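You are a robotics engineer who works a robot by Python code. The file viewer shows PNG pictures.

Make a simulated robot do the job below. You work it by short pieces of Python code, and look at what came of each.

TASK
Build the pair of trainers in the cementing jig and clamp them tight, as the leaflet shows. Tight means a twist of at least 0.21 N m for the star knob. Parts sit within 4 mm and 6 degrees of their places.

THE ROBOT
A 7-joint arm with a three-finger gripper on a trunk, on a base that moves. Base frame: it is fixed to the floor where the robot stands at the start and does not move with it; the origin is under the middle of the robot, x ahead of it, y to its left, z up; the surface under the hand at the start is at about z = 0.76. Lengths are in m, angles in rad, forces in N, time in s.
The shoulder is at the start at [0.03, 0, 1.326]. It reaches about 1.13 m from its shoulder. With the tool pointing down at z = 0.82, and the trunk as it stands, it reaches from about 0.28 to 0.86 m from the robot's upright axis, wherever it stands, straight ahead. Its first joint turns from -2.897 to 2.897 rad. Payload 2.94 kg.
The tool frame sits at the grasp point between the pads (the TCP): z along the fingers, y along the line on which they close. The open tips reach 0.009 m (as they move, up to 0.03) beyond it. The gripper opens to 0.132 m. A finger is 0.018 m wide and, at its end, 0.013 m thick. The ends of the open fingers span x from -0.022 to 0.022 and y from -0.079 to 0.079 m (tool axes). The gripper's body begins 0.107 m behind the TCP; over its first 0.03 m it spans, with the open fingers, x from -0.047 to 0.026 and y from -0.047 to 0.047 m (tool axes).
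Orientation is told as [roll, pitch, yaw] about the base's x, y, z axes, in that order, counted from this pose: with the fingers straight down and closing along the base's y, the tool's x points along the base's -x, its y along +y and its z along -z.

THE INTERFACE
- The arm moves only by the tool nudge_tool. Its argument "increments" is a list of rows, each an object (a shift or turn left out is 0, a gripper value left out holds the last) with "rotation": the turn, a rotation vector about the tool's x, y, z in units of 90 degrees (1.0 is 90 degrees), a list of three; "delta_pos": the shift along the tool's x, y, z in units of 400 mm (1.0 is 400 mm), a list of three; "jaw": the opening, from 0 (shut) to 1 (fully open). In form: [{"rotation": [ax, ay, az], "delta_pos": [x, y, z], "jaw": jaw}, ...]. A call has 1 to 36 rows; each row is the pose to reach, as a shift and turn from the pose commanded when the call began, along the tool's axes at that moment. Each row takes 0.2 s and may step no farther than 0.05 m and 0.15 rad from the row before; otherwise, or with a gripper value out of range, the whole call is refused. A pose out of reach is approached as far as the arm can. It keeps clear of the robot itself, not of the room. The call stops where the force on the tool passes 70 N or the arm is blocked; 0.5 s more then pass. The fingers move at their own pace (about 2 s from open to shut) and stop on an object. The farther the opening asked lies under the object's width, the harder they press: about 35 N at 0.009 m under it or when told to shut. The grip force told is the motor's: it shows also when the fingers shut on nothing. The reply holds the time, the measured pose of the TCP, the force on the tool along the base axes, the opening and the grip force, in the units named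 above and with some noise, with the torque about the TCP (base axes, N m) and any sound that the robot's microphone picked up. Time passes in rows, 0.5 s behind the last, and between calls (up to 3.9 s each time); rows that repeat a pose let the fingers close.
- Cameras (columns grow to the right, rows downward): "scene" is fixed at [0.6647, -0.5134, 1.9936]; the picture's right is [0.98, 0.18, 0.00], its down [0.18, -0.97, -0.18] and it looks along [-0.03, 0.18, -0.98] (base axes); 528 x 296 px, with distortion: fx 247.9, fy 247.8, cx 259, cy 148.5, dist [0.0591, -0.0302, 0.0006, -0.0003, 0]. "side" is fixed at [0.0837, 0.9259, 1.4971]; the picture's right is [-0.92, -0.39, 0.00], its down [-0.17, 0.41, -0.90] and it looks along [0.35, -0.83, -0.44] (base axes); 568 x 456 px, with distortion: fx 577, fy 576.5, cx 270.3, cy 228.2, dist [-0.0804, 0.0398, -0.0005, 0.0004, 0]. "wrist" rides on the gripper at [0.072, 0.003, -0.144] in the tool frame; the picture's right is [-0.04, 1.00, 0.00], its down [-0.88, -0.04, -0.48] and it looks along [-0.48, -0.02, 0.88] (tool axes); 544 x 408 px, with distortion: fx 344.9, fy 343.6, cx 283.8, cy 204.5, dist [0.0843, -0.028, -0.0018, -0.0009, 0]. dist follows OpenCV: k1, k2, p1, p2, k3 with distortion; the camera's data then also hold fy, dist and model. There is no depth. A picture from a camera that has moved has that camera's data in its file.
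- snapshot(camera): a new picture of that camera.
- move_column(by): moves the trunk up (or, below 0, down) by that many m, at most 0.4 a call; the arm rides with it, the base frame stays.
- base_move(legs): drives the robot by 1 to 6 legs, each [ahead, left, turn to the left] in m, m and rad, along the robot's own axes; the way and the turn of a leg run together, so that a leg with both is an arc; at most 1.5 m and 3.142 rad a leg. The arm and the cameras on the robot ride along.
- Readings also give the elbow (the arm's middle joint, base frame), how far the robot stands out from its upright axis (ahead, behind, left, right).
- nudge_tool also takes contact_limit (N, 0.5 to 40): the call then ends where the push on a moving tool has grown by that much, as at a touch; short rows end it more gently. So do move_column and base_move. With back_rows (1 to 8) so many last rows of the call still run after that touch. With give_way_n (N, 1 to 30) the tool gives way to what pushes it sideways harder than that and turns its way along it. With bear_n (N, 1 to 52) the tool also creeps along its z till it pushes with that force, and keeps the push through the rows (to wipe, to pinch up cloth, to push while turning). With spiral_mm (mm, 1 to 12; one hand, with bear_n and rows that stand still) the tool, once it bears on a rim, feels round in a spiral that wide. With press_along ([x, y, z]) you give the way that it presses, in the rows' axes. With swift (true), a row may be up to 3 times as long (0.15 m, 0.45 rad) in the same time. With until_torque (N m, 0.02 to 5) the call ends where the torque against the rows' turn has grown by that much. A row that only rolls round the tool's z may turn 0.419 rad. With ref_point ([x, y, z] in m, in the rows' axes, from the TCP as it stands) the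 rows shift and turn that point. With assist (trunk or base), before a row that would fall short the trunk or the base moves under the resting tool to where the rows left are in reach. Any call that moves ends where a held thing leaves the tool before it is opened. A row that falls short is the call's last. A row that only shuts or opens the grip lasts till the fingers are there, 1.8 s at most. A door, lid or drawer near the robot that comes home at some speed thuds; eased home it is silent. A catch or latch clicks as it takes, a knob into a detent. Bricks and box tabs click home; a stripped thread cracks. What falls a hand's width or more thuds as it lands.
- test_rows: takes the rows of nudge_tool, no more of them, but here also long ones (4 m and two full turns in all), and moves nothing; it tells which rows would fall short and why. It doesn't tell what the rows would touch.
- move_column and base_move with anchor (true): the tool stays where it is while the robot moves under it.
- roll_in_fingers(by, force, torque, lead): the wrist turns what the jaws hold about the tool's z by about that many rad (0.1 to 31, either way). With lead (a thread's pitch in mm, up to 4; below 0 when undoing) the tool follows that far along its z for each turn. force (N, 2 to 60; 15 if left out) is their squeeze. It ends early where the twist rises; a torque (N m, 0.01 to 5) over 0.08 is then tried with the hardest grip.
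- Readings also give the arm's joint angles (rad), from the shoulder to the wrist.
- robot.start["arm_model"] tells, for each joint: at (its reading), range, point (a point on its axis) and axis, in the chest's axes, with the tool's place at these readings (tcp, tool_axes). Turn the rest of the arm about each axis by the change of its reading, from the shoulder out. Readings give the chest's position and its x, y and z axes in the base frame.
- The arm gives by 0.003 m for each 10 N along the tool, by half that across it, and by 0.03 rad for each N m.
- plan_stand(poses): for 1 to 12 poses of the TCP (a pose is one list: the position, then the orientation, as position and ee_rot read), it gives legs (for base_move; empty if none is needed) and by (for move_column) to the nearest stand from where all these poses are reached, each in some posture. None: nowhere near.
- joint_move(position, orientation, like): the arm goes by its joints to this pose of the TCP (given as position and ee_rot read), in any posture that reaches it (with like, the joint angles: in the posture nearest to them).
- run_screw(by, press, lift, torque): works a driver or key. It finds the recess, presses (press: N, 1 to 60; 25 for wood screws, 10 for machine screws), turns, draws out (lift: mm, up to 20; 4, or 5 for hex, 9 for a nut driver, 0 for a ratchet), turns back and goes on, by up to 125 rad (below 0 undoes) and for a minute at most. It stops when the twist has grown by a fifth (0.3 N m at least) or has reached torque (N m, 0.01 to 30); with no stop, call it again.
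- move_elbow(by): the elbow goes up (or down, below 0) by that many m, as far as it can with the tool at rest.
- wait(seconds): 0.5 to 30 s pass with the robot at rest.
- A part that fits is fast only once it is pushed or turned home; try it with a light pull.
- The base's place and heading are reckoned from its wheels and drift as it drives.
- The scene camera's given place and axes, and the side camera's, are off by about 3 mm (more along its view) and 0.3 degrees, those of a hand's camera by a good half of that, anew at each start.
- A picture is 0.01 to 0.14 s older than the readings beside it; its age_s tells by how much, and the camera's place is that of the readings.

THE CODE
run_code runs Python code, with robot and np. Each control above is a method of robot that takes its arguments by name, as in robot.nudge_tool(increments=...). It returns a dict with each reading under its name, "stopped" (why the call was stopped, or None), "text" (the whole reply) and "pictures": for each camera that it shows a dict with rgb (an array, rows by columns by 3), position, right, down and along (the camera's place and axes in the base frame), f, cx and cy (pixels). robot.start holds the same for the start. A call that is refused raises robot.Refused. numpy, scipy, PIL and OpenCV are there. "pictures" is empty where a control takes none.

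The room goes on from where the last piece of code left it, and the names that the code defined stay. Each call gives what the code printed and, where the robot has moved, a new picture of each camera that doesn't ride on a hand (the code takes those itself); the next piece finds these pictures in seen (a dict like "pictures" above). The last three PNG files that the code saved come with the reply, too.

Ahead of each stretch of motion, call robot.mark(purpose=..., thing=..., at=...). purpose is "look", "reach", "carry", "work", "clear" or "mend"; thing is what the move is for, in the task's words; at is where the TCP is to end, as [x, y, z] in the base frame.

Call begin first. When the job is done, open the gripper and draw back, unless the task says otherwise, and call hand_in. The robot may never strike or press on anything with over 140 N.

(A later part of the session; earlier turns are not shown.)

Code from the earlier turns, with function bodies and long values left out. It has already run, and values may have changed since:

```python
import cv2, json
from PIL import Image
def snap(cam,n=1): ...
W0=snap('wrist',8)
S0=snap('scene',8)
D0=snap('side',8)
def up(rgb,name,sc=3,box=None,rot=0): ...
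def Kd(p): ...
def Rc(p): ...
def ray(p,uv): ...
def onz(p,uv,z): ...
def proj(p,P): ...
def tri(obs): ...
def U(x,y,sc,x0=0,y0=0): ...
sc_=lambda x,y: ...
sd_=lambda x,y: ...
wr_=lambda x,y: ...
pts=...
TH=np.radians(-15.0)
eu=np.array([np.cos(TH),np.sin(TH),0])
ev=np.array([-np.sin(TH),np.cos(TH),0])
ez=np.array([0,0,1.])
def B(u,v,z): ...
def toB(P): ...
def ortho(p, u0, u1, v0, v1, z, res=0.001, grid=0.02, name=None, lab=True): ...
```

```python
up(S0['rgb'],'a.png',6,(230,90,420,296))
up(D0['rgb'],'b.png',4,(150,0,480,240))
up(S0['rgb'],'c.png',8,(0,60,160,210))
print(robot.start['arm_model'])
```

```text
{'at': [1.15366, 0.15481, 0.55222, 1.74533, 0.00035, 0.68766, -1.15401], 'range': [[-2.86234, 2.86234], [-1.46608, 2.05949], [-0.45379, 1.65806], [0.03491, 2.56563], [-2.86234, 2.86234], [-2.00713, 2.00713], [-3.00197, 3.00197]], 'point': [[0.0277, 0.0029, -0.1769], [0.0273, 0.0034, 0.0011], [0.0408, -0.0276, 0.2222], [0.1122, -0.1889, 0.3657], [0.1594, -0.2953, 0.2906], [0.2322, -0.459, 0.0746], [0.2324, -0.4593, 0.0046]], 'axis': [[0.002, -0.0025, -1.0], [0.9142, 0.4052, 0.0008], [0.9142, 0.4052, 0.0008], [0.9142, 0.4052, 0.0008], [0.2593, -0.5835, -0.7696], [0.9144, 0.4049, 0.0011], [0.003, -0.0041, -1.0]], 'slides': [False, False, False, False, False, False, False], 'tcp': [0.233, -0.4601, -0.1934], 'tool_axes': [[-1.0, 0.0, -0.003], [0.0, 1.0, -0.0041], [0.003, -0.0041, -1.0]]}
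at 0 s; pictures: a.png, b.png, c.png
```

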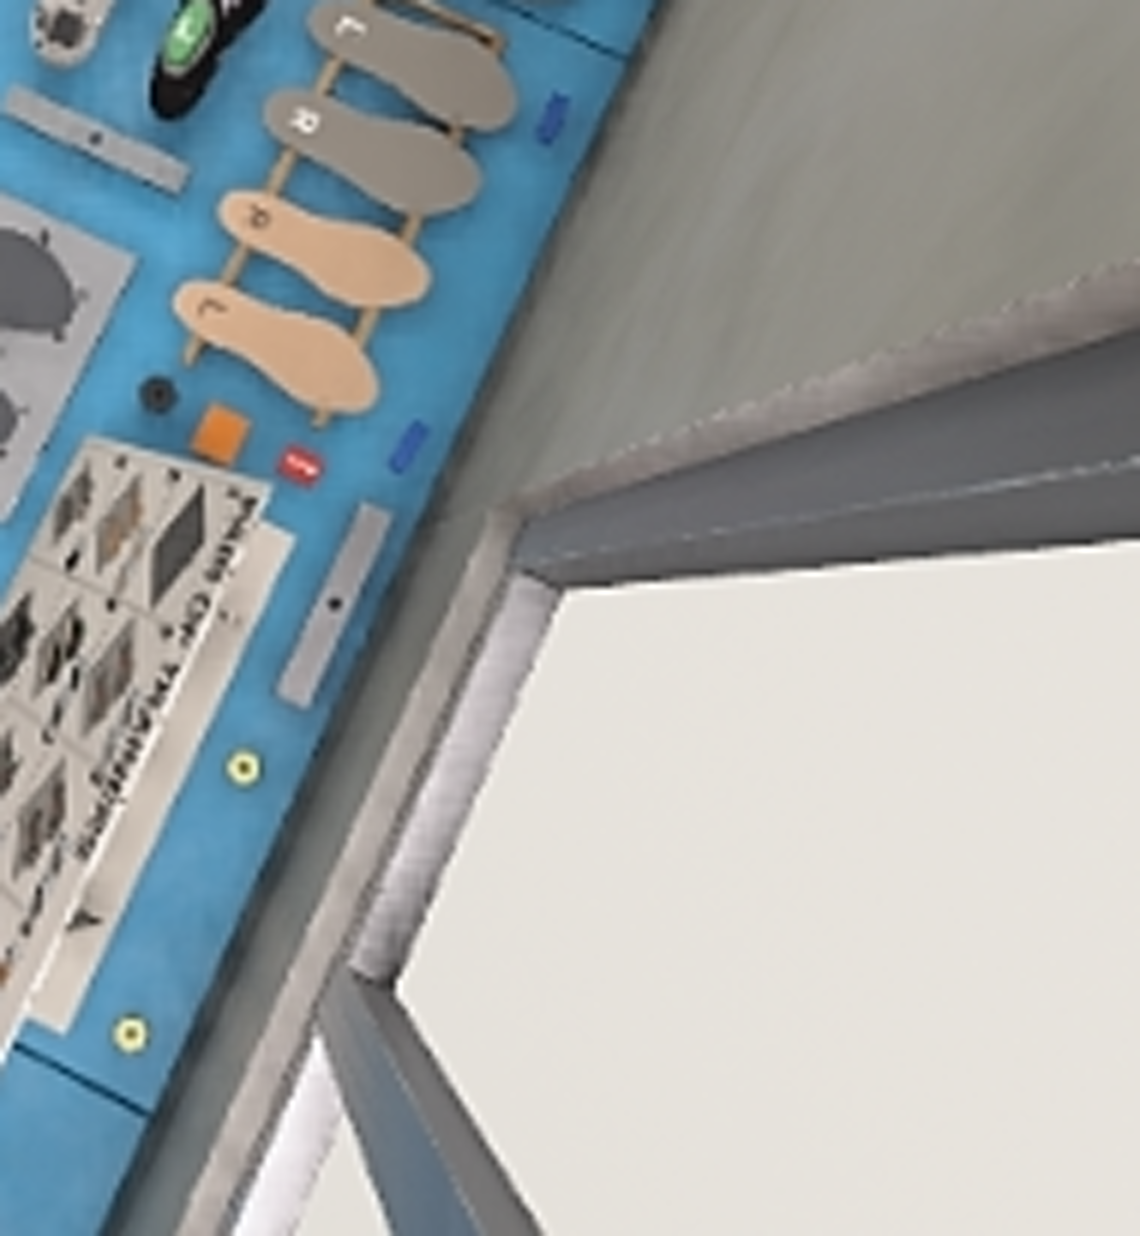

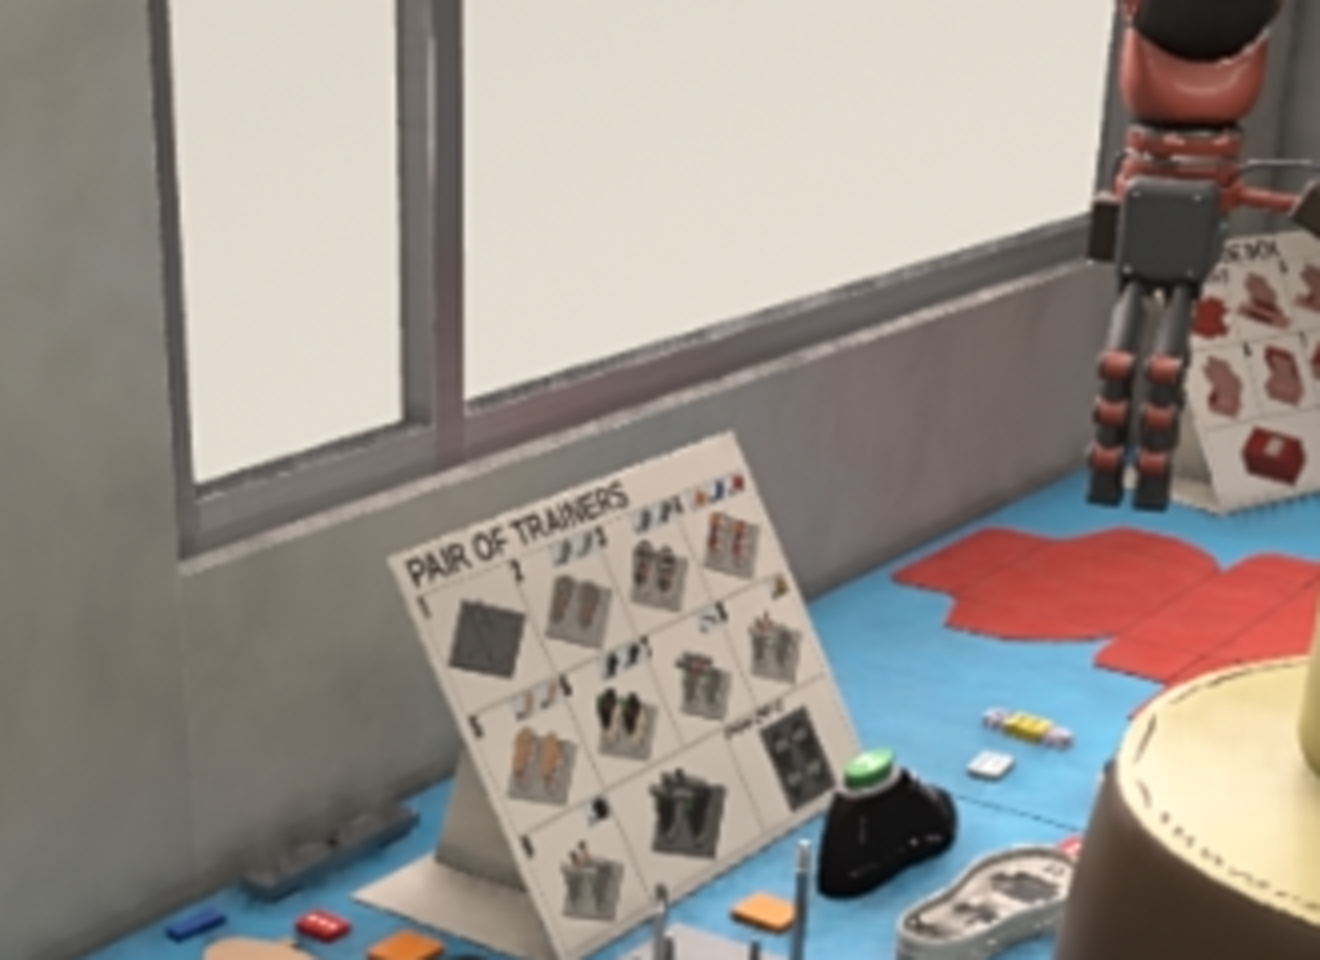

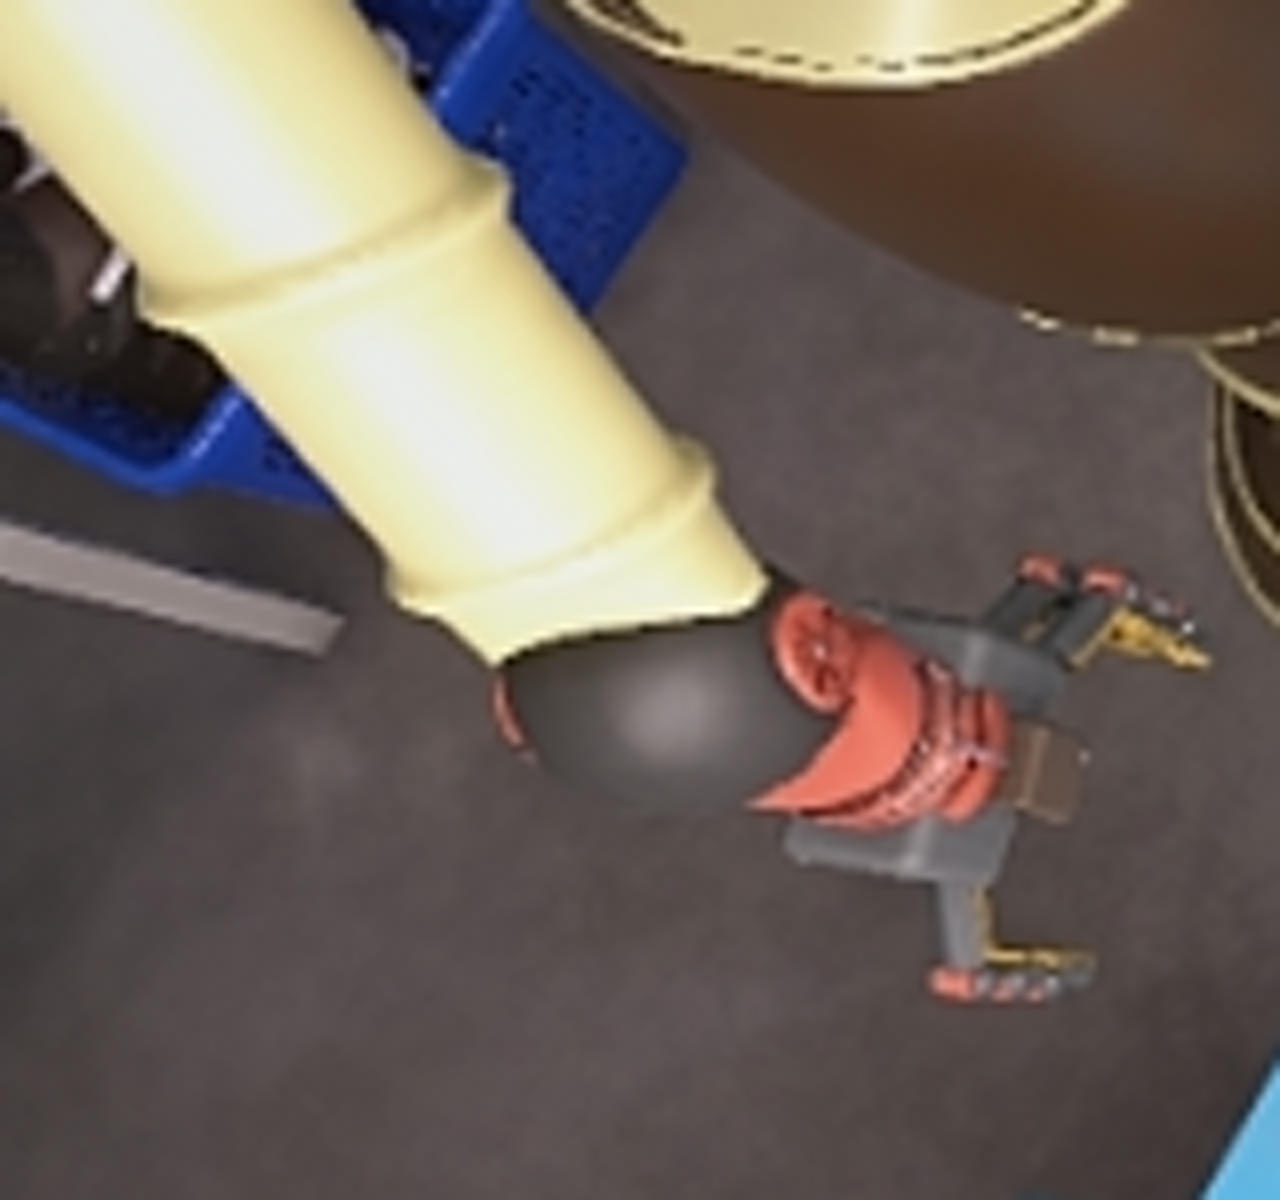

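```python
a_=lambda x,y:U(x,y,6,230,90); b_=lambda x,y:U(x,y,4,150,0)
for k,v in {'sillcorner':[(S0,a_(492,510)),(D0,b_(181,576))],
 'framecorner':[(S0,a_(524,518)),(D0,b_(180,560))],
 'mullion':[(S0,a_(352,965)),(D0,b_(434,420))],
 'glass':[(S0,a_(396,987)),(D0,b_(403,420))],
 'standBL':[(S0,a_(293,535)),(D0,b_(354,897))],
 'leafTL':pts['leafTL'],'leafTR':pts['leafTR'],'leafBL':pts['leafBL'],'rodfar':pts['rodfar'],'rodnear':pts['rodnear']}.items():
    X,e=tri(v); print(k,toB(X),e)
from scipy.spatial.transform import Rotation as Rot
R0=np.diag([-1.,1,-1])
def rpy2R(rpy): return Rot.from_euler('xyz',rpy).as_matrix()@R0
def R2rpy(R): return Rot.from_matrix(R@R0.T).as_euler('xyz')
def Rb(yaw=0,tu=0,tv=0):
    # yaw relative to the bench, then lean about bench u and v axes (deg)
    return Rot.from_rotvec(np.radians(tu)*eu+np.radians(tv)*ev).as_matrix()@Rot.from_euler('z',TH+np.radians(yaw)).as_matrix()@R0
def pose(P,R): return list(map(float,P))+list(map(float,R2rpy(R)))
for nm,P,R in [('jigL',B(0.49,-0.125,0.81),Rb()),('outL',B(0.74,0.2,0.80),Rb()),('blue1',B(0.885,0.2,0.79),Rb(90)),('blue1t',B(0.885,0.2,0.79),Rb(90,0,-15)),('bar2',B(0.885,-0.25,0.79),Rb(90)),('w1',B(0.875,-0.4,0.79),Rb()),('w2',B(0.875,-0.615,0.79),Rb()),('red',B(0.445,-0.61,0.79),Rb(90))]:
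    try:
        r=robot.plan_stand(poses=[pose(P,R)]); print(nm,{k:v for k,v in r.items() if k not in('pictures',)})
    except Exception as e: print(nm,e)
```

```text
sillcorner [ 0.9355 -0.1614  1.0002] [5.5, 5.5]
framecorner [ 0.9489 -0.164   1.01  ] [2.3, 2.3]
mullion [ 0.9553 -0.4565  1.0474] [1.0, 1.0]
glass [ 0.9855 -0.4564  1.0427] [1.8, 1.8]
standBL [ 0.8329 -0.2142  0.7653] [4.2, 4.2]
leafTL [ 0.7936 -0.2135  1.0281] [4.6, 4.6]
leafTR [ 0.7932 -0.6346  1.0296] [2.2, 2.2]
leafBL [ 0.6446 -0.2141  0.7687] [5.6, 7.4, 2.8]
rodfar [ 0.5516 -0.1831  0.8665] [2.9, 2.9]
rodnear [ 0.4525 -0.1844  0.9263] [2.3, 2.3]
jigL {'stopped': None, 'text': 'legs: []\nby: 0.0', 'legs': [], 'by': 0.0}
outL {'stopped': None, 'text': 'legs: [[0.075, 0.0, 0.0]]\nby: -0.1', 'legs': [[0.075, 0.0, 0.0]], 'by': -0.1}
blue1 {'stopped': None, 'text': 'legs: [[0.225, -0.075, 0.0]]\nby: 0.0', 'legs': [[0.225, -0.075, 0.0]], 'by': 0.0}
blue1t {'stopped': None, 'text': 'legs: [[0.15, 0.0, 0.0]]\nby: -0.1', 'legs': [[0.15, 0.0, 0.0]], 'by': -0.1}
bar2 {'stopped': None, 'text': 'legs: [[0.225, -0.15, 0.0]]\nby: 0.0', 'legs': [[0.225, -0.15, 0.0]], 'by': 0.0}
w1 {'stopped': None, 'text': 'legs: [[0.15, -0.3, 0.0]]\nby: 0.0', 'legs': [[0.15, -0.3, 0.0]], 'by': 0.0}
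w2 {'stopped': None, 'text': 'legs: [[0.15, -0.375, 0.0]]\nby: 0.0', 'legs': [[0.15, -0.375, 0.0]], 'by': 0.0}
red {'stopped': None, 'text': 'legs: [[0.0, -0.075, 0.0]]\nby: -0.1', 'legs': [[0.0, -0.075, 0.0]], 'by': -0.1}
at 0 s; pictures: scene, side
```

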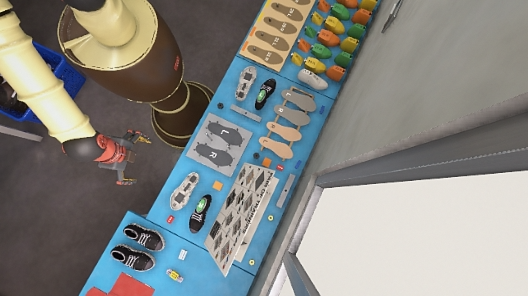

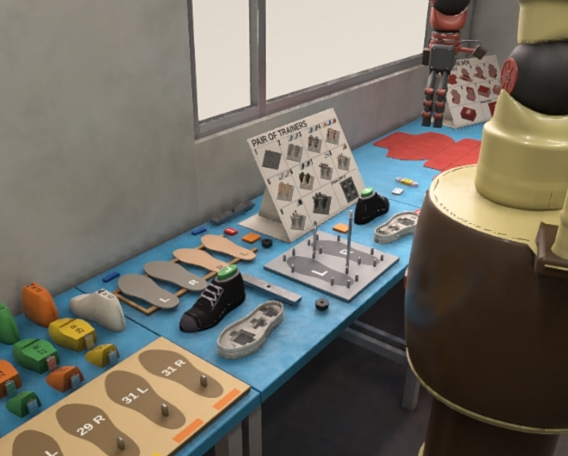

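```python
def draw(p,items,name,sc=3,box=None):
    rgb=p['rgb']; x0=y0=0
    if box is not None:
        x0,y0,x1,y1=box; rgb=rgb[y0:y1,x0:x1]
    im=cv2.resize(rgb,None,fx=sc,fy=sc,interpolation=cv2.INTER_CUBIC)
    for P,col in items:
        uv=np.atleast_2d(proj(p,P)); ok=uv[:,0]>-5000
        q=((uv-[x0,y0]+0.5)*sc-0.5)[ok]
        for a in q: cv2.circle(im,(int(round(a[0])),int(round(a[1]))),1,col,-1)
    Image.fromarray(im).save(name); return im
def circ(c,r,n=120):
    a=np.linspace(0,2*np.pi,n); return np.array(c)+np.c_[r*np.cos(a),r*np.sin(a),0*a]
it=[(circ([0,-0.004,1.15],0.17),(255,0,0)),(circ([0,-0.004,0.8],0.2),(0,255,0)),(circ([0,-0.004,0.3],0.27),(0,255,255)),(circ([0,-0.004,0.05],0.27),(255,0,255))]
draw(S0,it,'a.png',5,(20,0,260,260)); 
g=dict(D0); g['rgb']=(255*(D0['rgb']/255.)**0.6).astype(np.uint8)
draw(g,it,'b.png',3,(180,130,568,456))
g=dict(W0); g['rgb']=(255*(W0['rgb']/255.)**0.7).astype(np.uint8)
draw(g,it,'c.png',3,(0,0,544,200));
```

```text
at 0 s; pictures: a.png, b.png, c.png
```

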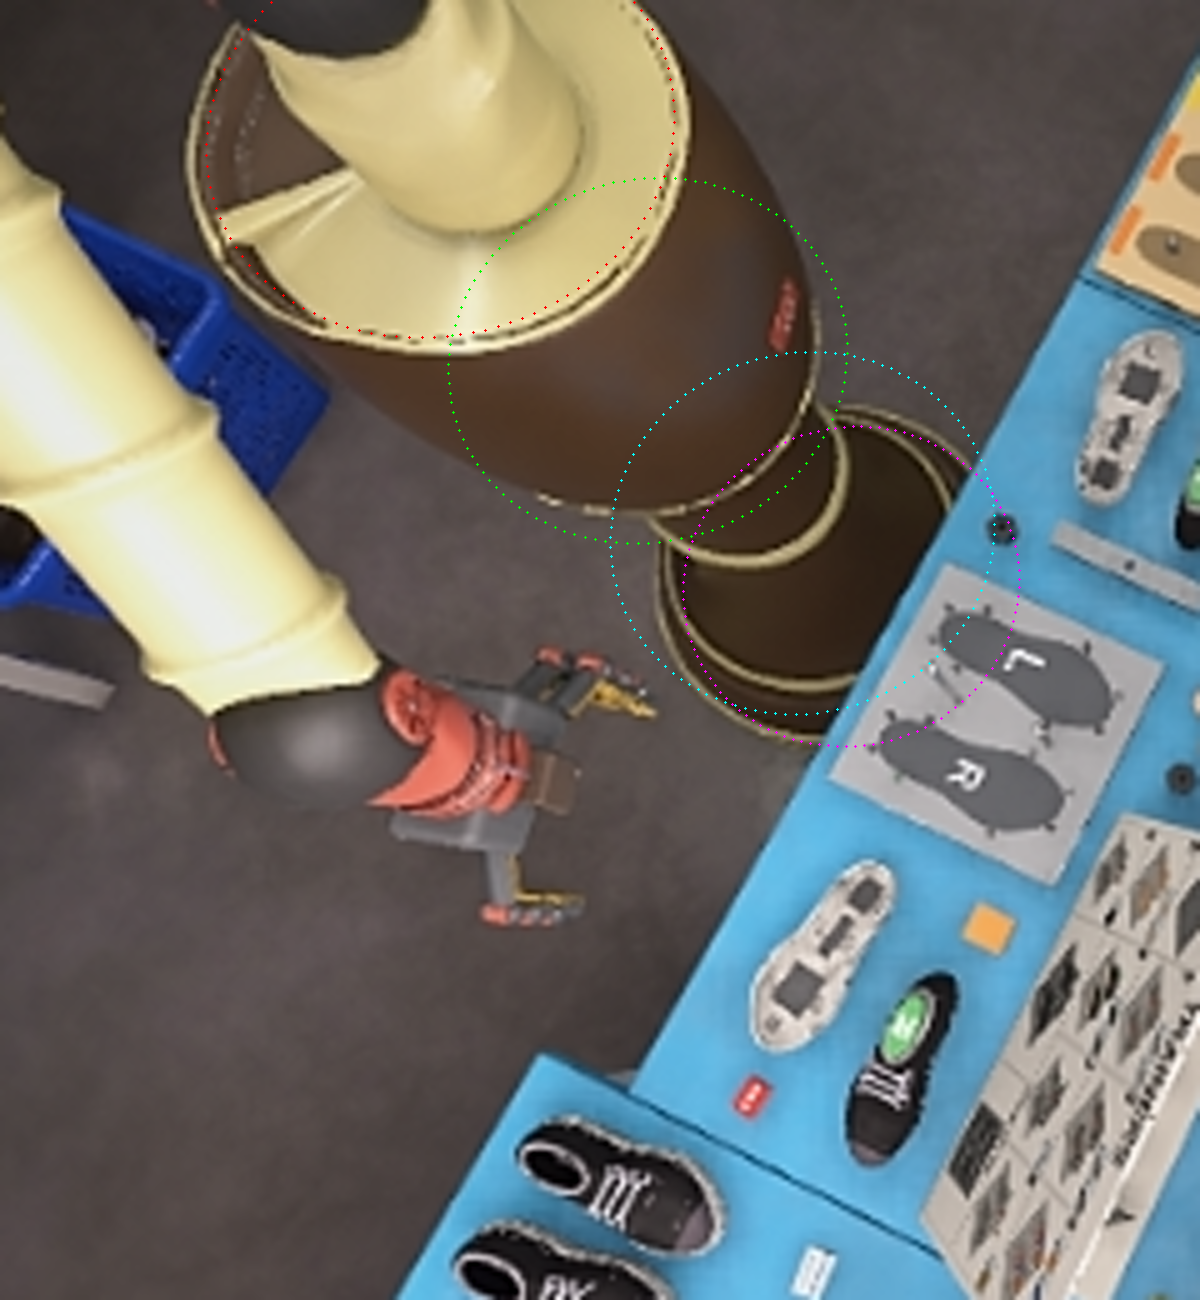

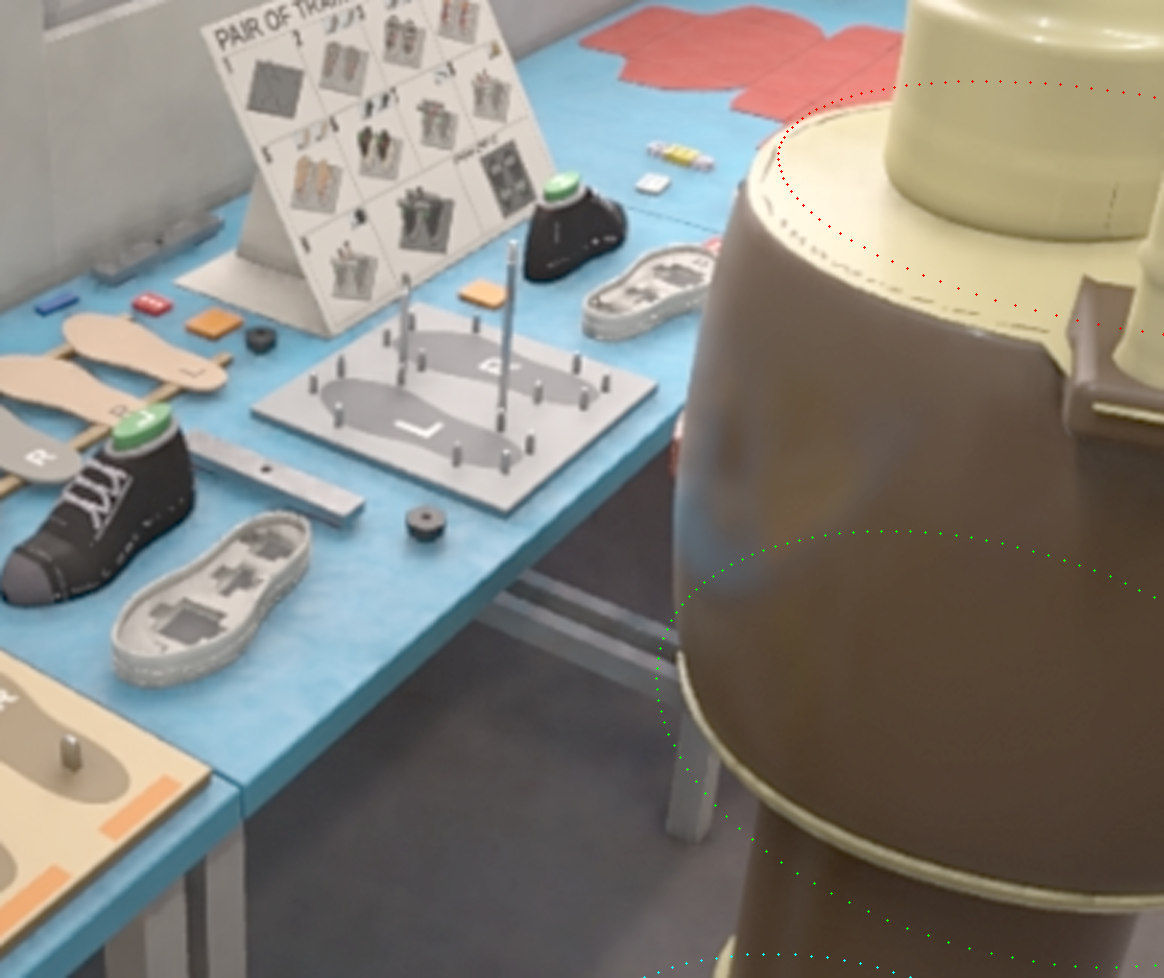

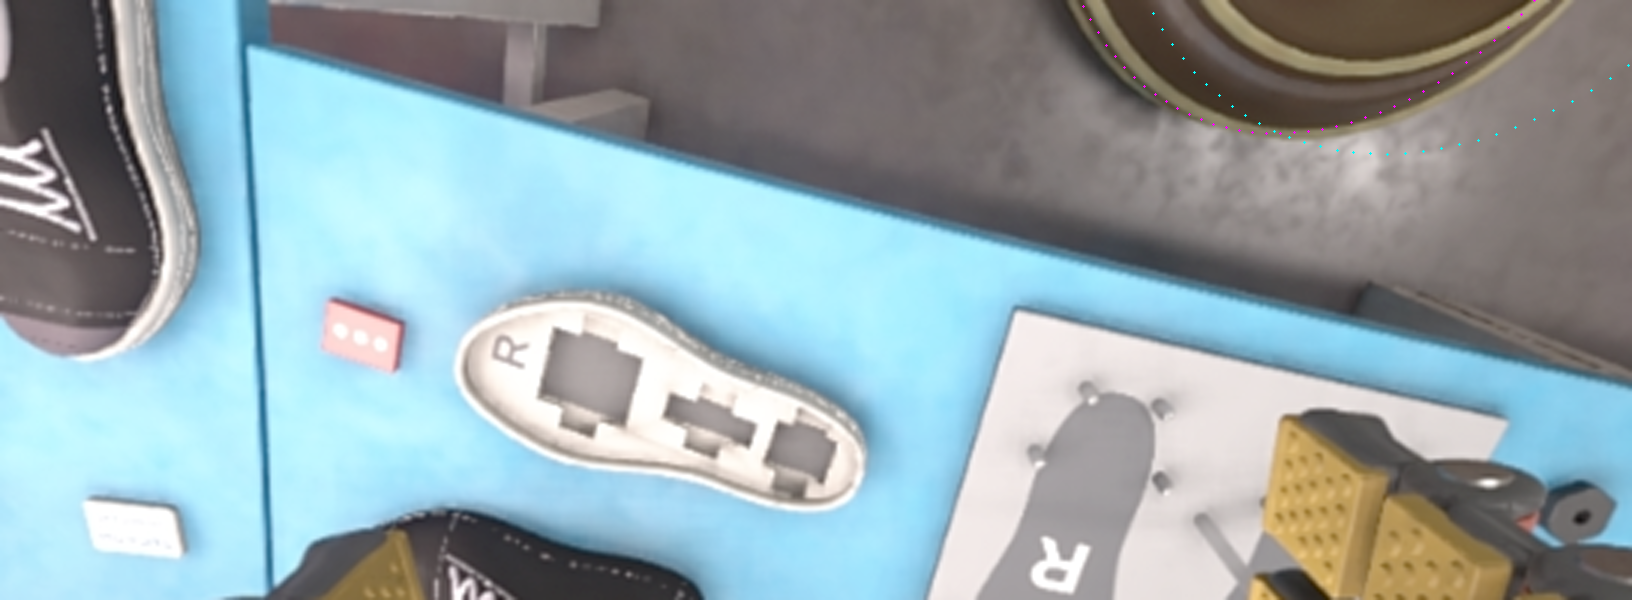

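```python
print('leg R foot',toB(onz(D0,U(690,835,3,180,130),0.0)), 'leg L',toB(onz(D0,U(225,850,3,180,130),0.70)))
print('leg R wrist',toB(onz(W0,U(645,100,3),0.0)),toB(onz(W0,U(598,20,3),0.0)))
def chk(stand,lst):
    d=B(stand[0],stand[1],0)-np.array([-0.0022,-0.0042,0])
    for nm,P,R in lst:
        r=robot.plan_stand(poses=[pose(P-d,R)]); 
        print('  ',nm,r.get('legs'),r.get('by'))
LA=[('heelL',B(0.425,-0.125,0.81),Rb()),('heelLhi',B(0.425,-0.125,0.97),Rb()),('heelL180',B(0.425,-0.125,0.81),Rb(170)),('outL',B(0.75,0.2,0.80),Rb()),('blue1',B(0.885,0.2,0.79),Rb(90,0,-4)),('blue2',B(0.885,-0.11,0.79),Rb(90,0,-4)),('bar2',B(0.885,-0.25,0.79),Rb(-90,0,-4)),('bar2hi',B(0.87,-0.25,1.08),Rb(-90,0,-4)),('red',B(0.445,-0.61,0.79),Rb(-90)),('midL',B(0.455,0.16,0.79),Rb(90))]
for st in [(0.08,-0.02),(0.10,-0.02)]:
    print(st); chk(st,LA)

from scipy.spatial.transform import Slerp
ST={'r':robot.start}
LOG=[]
def cur():
    r=ST['r']; return np.array(r['position'],float), rpy2R(r['ee_rot'])
def rep(r,tag=''):
    ST['r']=r; P,R=cur(); LOG.append((tag,{k:v for k,v in r.items() if k!='pictures'}))
    rv=Rot.from_matrix(R@Rb().T).as_euler('zxy',degrees=True)
    print(tag,'t=%.1f'%r['t'],'uvz',toB(P),'yaw %.2f'%rv[0],'zaxis',toB(R[:,2]),'F',toB(r['contact_force']),'T',toB(r['wrist_torque']),'w',r['grip_width'],'ff',r['finger_force'],'stop',r['stopped'])
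    ex=[l for l in r['text'].split('\n') if l.split(':')[0] not in ('t','position','ee_rot','contact_force','wrist_torque','grip_width','finger_force','joint angles','elbow','trunk travel left (down, up)','robot x, y, heading','stands out','chest position','chest axes')]
    if ex: print('   ',ex)
    return r
JAW={'v':1.0}
WMAX=0.132
def mkpath(wps,step=0.045,astep=0.135,rad=0.05,ease=True,start=None,nmin=2):
    """wps: list of (P,R,width or None). rounded corners, eased ends -> list of (P,R,jaw)"""
    P0,Rr=cur() if start is None else start
    Ps=[P0];Rs=[Rr];Js=[JAW['v']]
    for P,R,w in wps:
        Ps.append(np.array(P,float));Rs.append(Rs[-1] if R is None else R);Js.append(Js[-1] if w is None else float(np.clip(w/WMAX,0,1)))
    n=len(Ps); Ps=np.array(Ps); sl=Slerp(np.arange(n),Rot.from_matrix(np.array(Rs)))
    L=np.linalg.norm(np.diff(Ps,axis=0),axis=1)+1e-9
    s=np.linspace(0,n-1,200*(n-1)+1)
    lin=lambda s:np.stack([np.interp(s,np.arange(n),Ps[:,k]) for k in range(3)],-1)
    D=lin(s)
    rads=rad if np.ndim(rad) else [rad]*n
    for i in range(1,n-1):
        r_=rads[i-1]
        a=min(r_/L[i-1],0.5);b=min(r_/L[i],0.5)
        if a<=0 or b<=0: continue
        m=(s>=i-a)&(s<=i+b); t=((s[m]-(i-a))/(a+b))[:,None]
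        D[m]=(1-t)**2*lin(i-a)+2*t*(1-t)*Ps[i]+t**2*lin(i+b)
    Rd=sl(s)
    de=np.maximum(np.linalg.norm(np.diff(D,axis=0),axis=1)/step,(Rd[1:]*Rd[:-1].inv()).magnitude()/astep)+1e-9
    E=np.r_[0,np.cumsum(de)]
    N=max(nmin,int(np.ceil(E[-1]+(1.6 if ease else 0))))
    while True:
        w=np.ones(N)
        if ease and N>=3:
            w[0]=0.5; w[-1]=0.3
            if N>=5: w[-2]=0.7
        if E[-1]/w.sum()<=1.0001: break
        N+=1
    e=np.cumsum(w)/w.sum()*E[-1]; si=np.interp(e,E,s); si[-1]=n-1
    return [(np.array([np.interp(x,s,D[:,k]) for k in range(3)]),sl(x).as_matrix(),float(np.interp(x,np.arange(n),Js))) for x in si]
def torows(path,start=None):
    P0,Rr=cur() if start is None else start
    return [{'delta_pos':list(map(float,Rr.T@(P-P0)/0.4)),'rotation':list(map(float,Rot.from_matrix(Rr.T@R).as_rotvec()/(np.pi/2))),'jaw':j} for P,R,j in path]
def go(wps,tag='',test=False,hold=0,kw={},**k):
    path=mkpath(wps,**k); path+= [path[-1]]*hold
    rows=torows(path)
    if test:
        print(len(rows),robot.test_rows(increments=rows[:36])['text']); return path
    assert len(rows)<=36,len(rows)
    r=robot.nudge_tool(increments=rows,**kw); JAW['v']=path[-1][2]
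    return rep(r,tag)
def grip(w,tag='grip',n=1):
    j=float(np.clip(w/WMAX,0,1)); r=robot.nudge_tool(increments=[{'jaw':j}]*n); JAW['v']=j
    return rep(r,tag)
def mark(purpose,thing,P): robot.mark(purpose=purpose,thing=thing,at=[round(float(x),4) for x in P])
```

```text
leg R foot [ 0.3982 -0.6194  0.    ] leg L [0.3656 0.2901 0.7   ]
leg R wrist [ 0.3805 -0.6101  0.    ] [ 0.3192 -0.6655  0.    ]
(0.08, -0.02)
   heelL [] 0.0
   heelLhi [] 0.0
   heelL180 [] 0.0
   outL [] -0.1
   blue1 [[0.15, 0.0, 0.0]] 0.0
   blue2 [[0.15, 0.0, 0.0]] 0.0
   bar2 [[0.15, -0.075, 0.0]] 0.0
   bar2hi [[0.075, -0.075, 0.0]] 0.0
   red [[0.0, -0.075, 0.0]] 0.0
   midL [] 0.0
(0.1, -0.02)
   heelL [] 0.0
   heelLhi [] 0.0
   heelL180 [] 0.0
   outL [] -0.1
   blue1 [[0.15, 0.0, 0.0]] 0.0
   blue2 [[0.075, 0.0, 0.0]] -0.1
   bar2 [[0.075, -0.075, 0.0]] -0.1
   bar2hi [[0.075, -0.075, 0.0]] 0.0
   red [[0.0, -0.075, 0.0]] 0.0
   midL [] 0.0
at 0 s; pictures: scene, side
```

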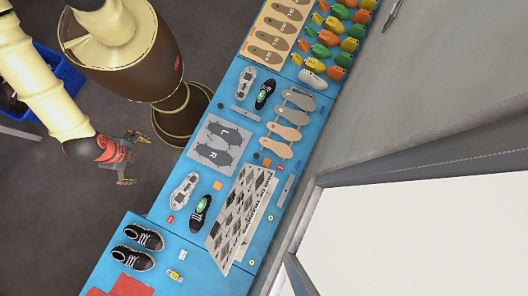

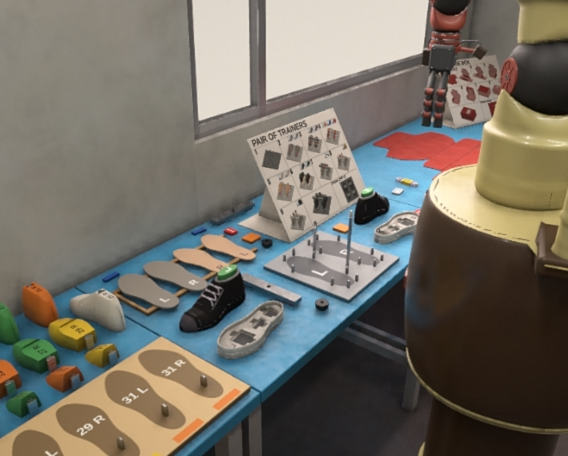

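```python
def tlong(wps):
    rows=torows([(P,R,1.0) for P,R in wps])
    return robot.test_rows(increments=rows)['text']
for st in [(0.10,-0.02)]:
    d=B(st[0],st[1],0)-np.array([-0.0022,-0.0042,0])
    for nm,P,R in LA:
        Ph=P.copy(); Ph[2]=1.08
        print(nm,tlong([(B(0.55,-0.1,1.1)-d,Rb()),(Ph-d,R),(P-d,R)]))
```

```text
heelL every row is in reach
heelLhi every row is in reach
heelL180 would fall short: row 2 (row 2: joint 4, 7 at its end (1 is at the shoulder); short by 0.008 m and 0.157 rad; another posture of the arm reaches the last pose; with assist the robot looks for a place from which the rows are in reach)
outL every row is in reach
blue1 every row is in reach
blue2 every row is in reach
bar2 every row is in reach
bar2hi every row is in reach
red every row is in reach
midL every row is in reach
at 0 s; pictures: scene, side
```

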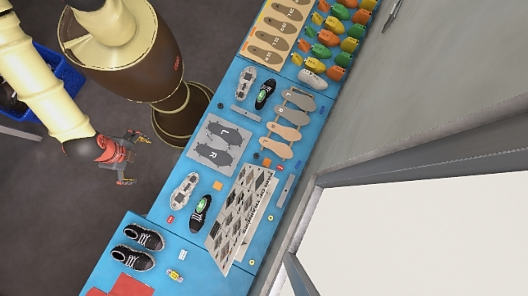

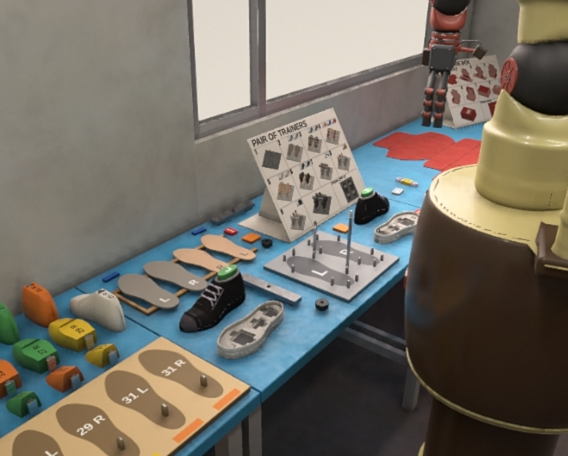

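```python
d=B(0.10,-0.02,0)-np.array([-0.0022,-0.0042,0])
mark('reach','left outsole',cur()[0]+d)
r=rep(robot.base_move(legs=[[float(d[0]),float(d[1]),0.0]]),'base'); print(r['text'])
PICS={}
def look(name,n=4):
    p=snap('wrist',n); P,R=cur(); p['tcp']=P; p['R']=R; p['w']=ST['r']['grip_width']; PICS[name]=p; return p
p=look('base1'); up(p['rgb'],'a.png',2)
ortho(p,0.35,0.92,-0.7,0.1,0.772,0.0005,0.02,'b.png');
```

```text
base t=1.8 uvz [ 0.4555 -0.4032  1.1266] yaw 15.23 zaxis [-0.0037  0.0021 -1.    ] F [-0.3087 -0.3933 -0.9   ] T [-0.0129  0.0483  0.01  ] w 0.1318 ff 0.0 stop None
t: 1.8
position: [0.3356, -0.5073, 1.1266]
ee_rot: [0.003, 0.003, 0.004]
contact_force: [-0.4, -0.3, -0.9]
wrist_torque: [0.0, 0.05, 0.01]
grip_width: 0.1318
finger_force: 0.0
joint angles: [1.152, 0.159, 0.552, 1.742, -0.002, 0.689, -1.152]
elbow: [0.2124, -0.2348, 1.6897]
trunk travel left (down, up): [-0.389, 0.151]
robot x, y, heading: [0.0984, -0.0392, 0.001]
stands out: [0.299, 0.295, 0.27, 0.555]
chest position: [0.0992, -0.0439, 1.3243]
chest axes: [[1.0, 0.0026, -0.0028], [-0.0026, 1.0, 0.003], [0.0029, -0.003, 1.0]]
at 2 s; pictures: scene, side, a.png, b.png
```

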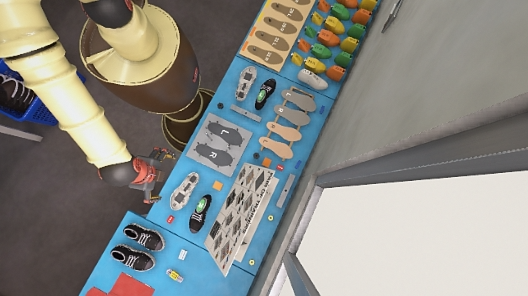

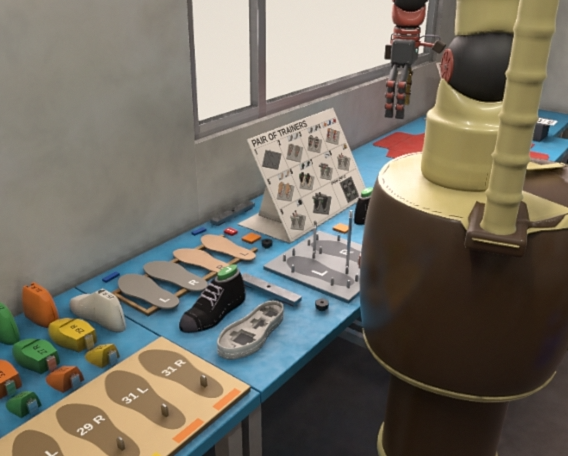

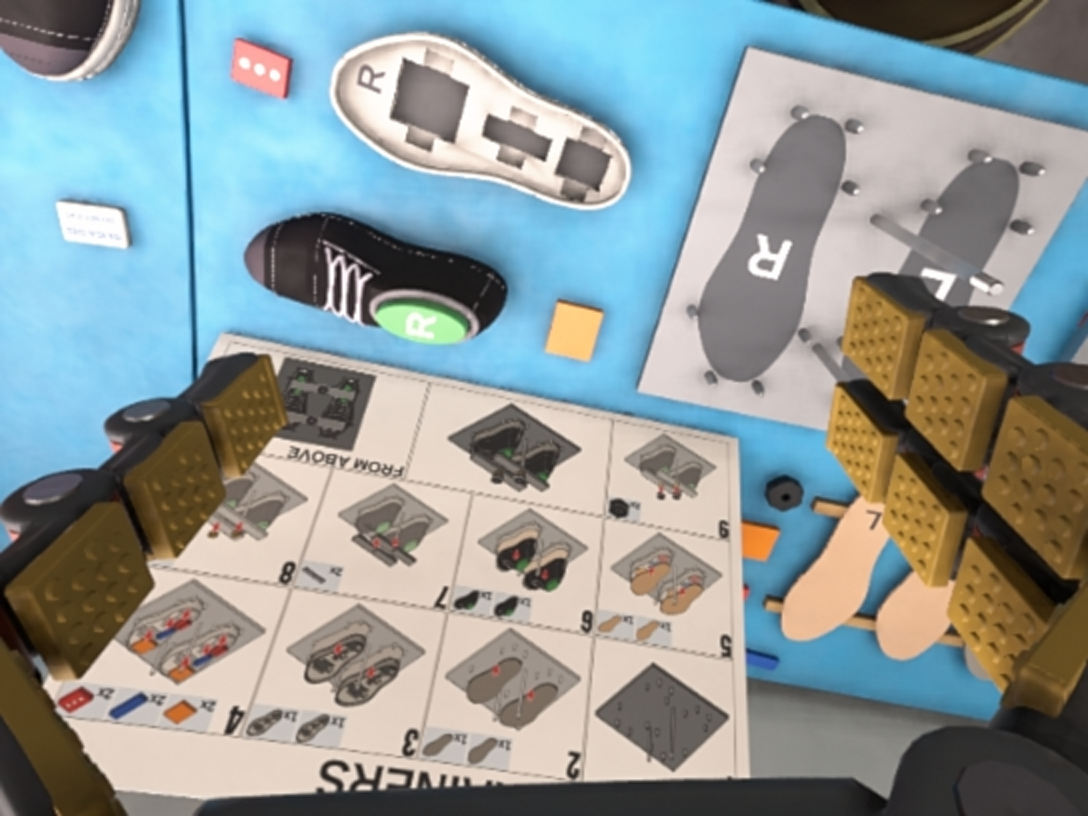

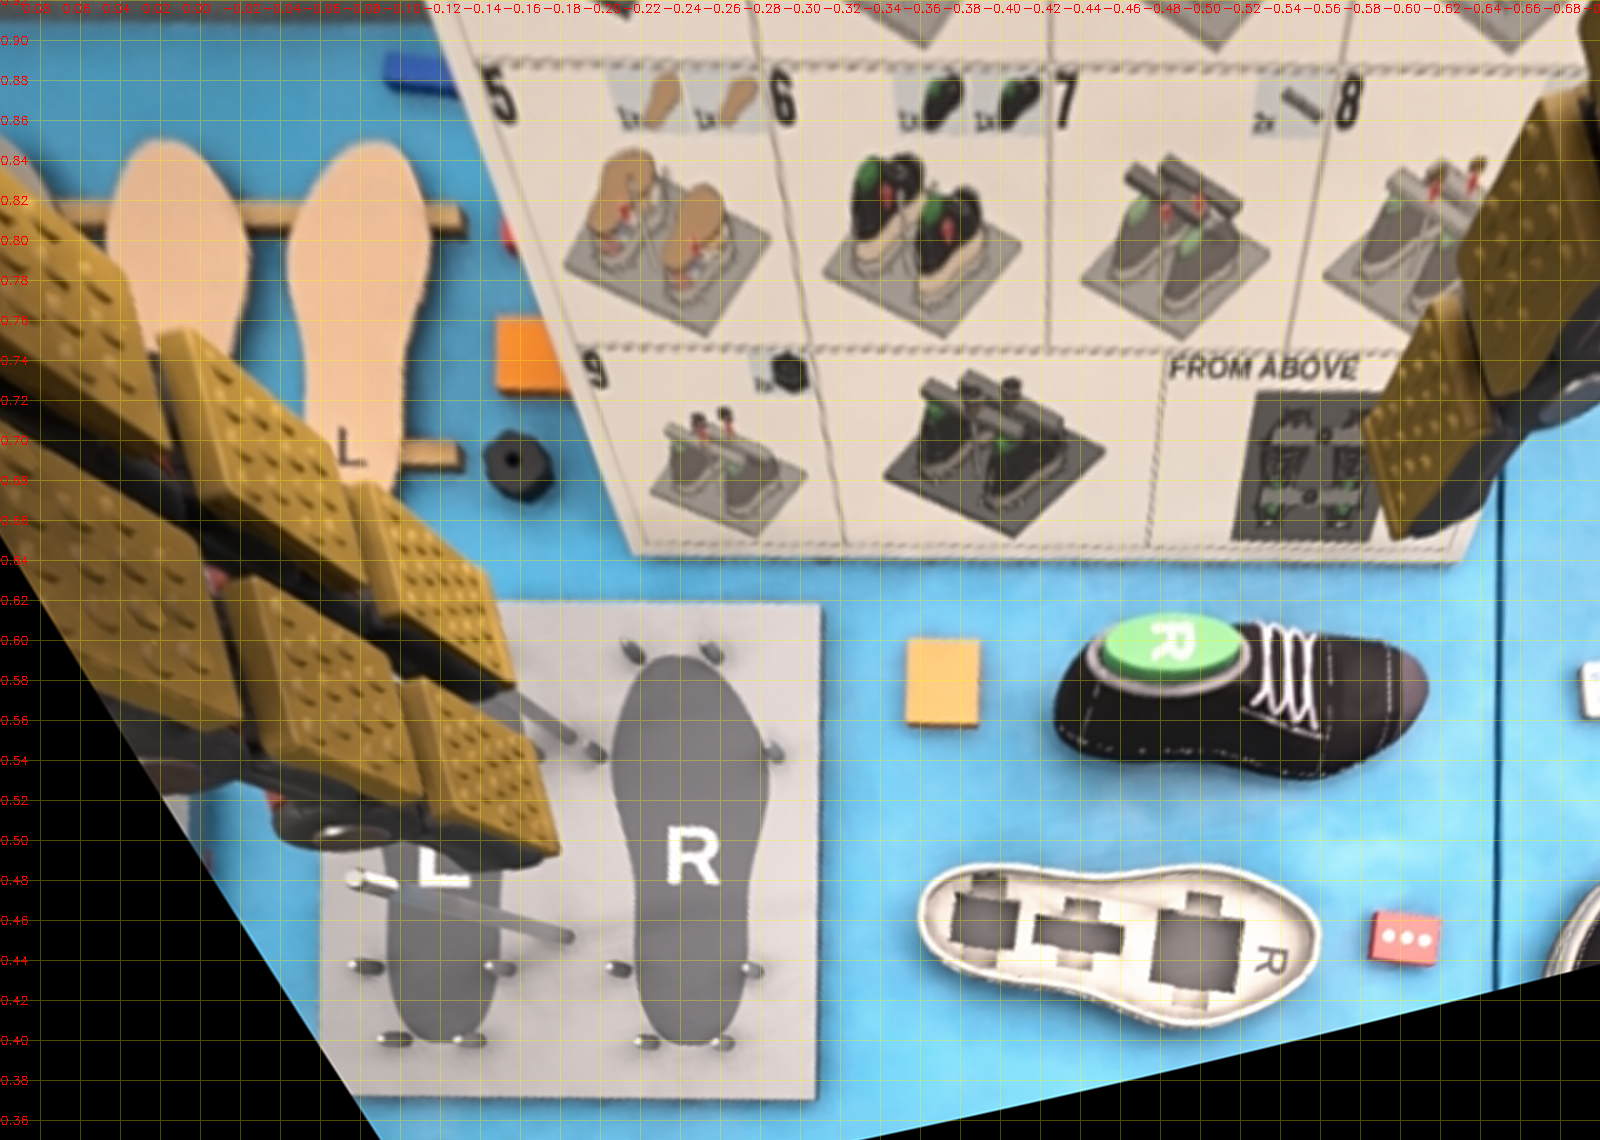

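```python
ps=[robot.snapshot(camera='wrist')['pictures']['wrist'] for i in range(6)]
print(np.array([q['position'] for q in ps]).std(0), np.array([q['along'] for q in ps]).std(0))
up(PICS['base1']['rgb'],'c.png',5,(20,270,385,400),2)
mark('reach','left outsole',B(0.755,0.2,0.80))
go([(B(0.55,-0.08,1.07),Rb(5),0.11),(B(0.715,0.19,0.92),Rb(),0.076)],'hover outL',rad=0.15)
p=look('outL_h'); up(p['rgb'],'a.png',2)
ortho(p,0.62,0.96,-0.05,0.35,0.778,0.0004,0.02,'b.png');
```

```text
[0. 0. 0.] [0. 0. 0.]
hover outL t=6.5 uvz [0.7127 0.1904 0.9202] yaw -0.18 zaxis [-0.003  0.    -1.   ] F [ 0.4899 -0.2828 -0.5   ] T [0.0193 0.0052 0.    ] w 0.0771 ff 0.0 stop None
    ["joints allow a turn about the tool's z of: [2.618, -3.316]"]
at 7 s; pictures: scene, side, c.png, a.png, b.png
```

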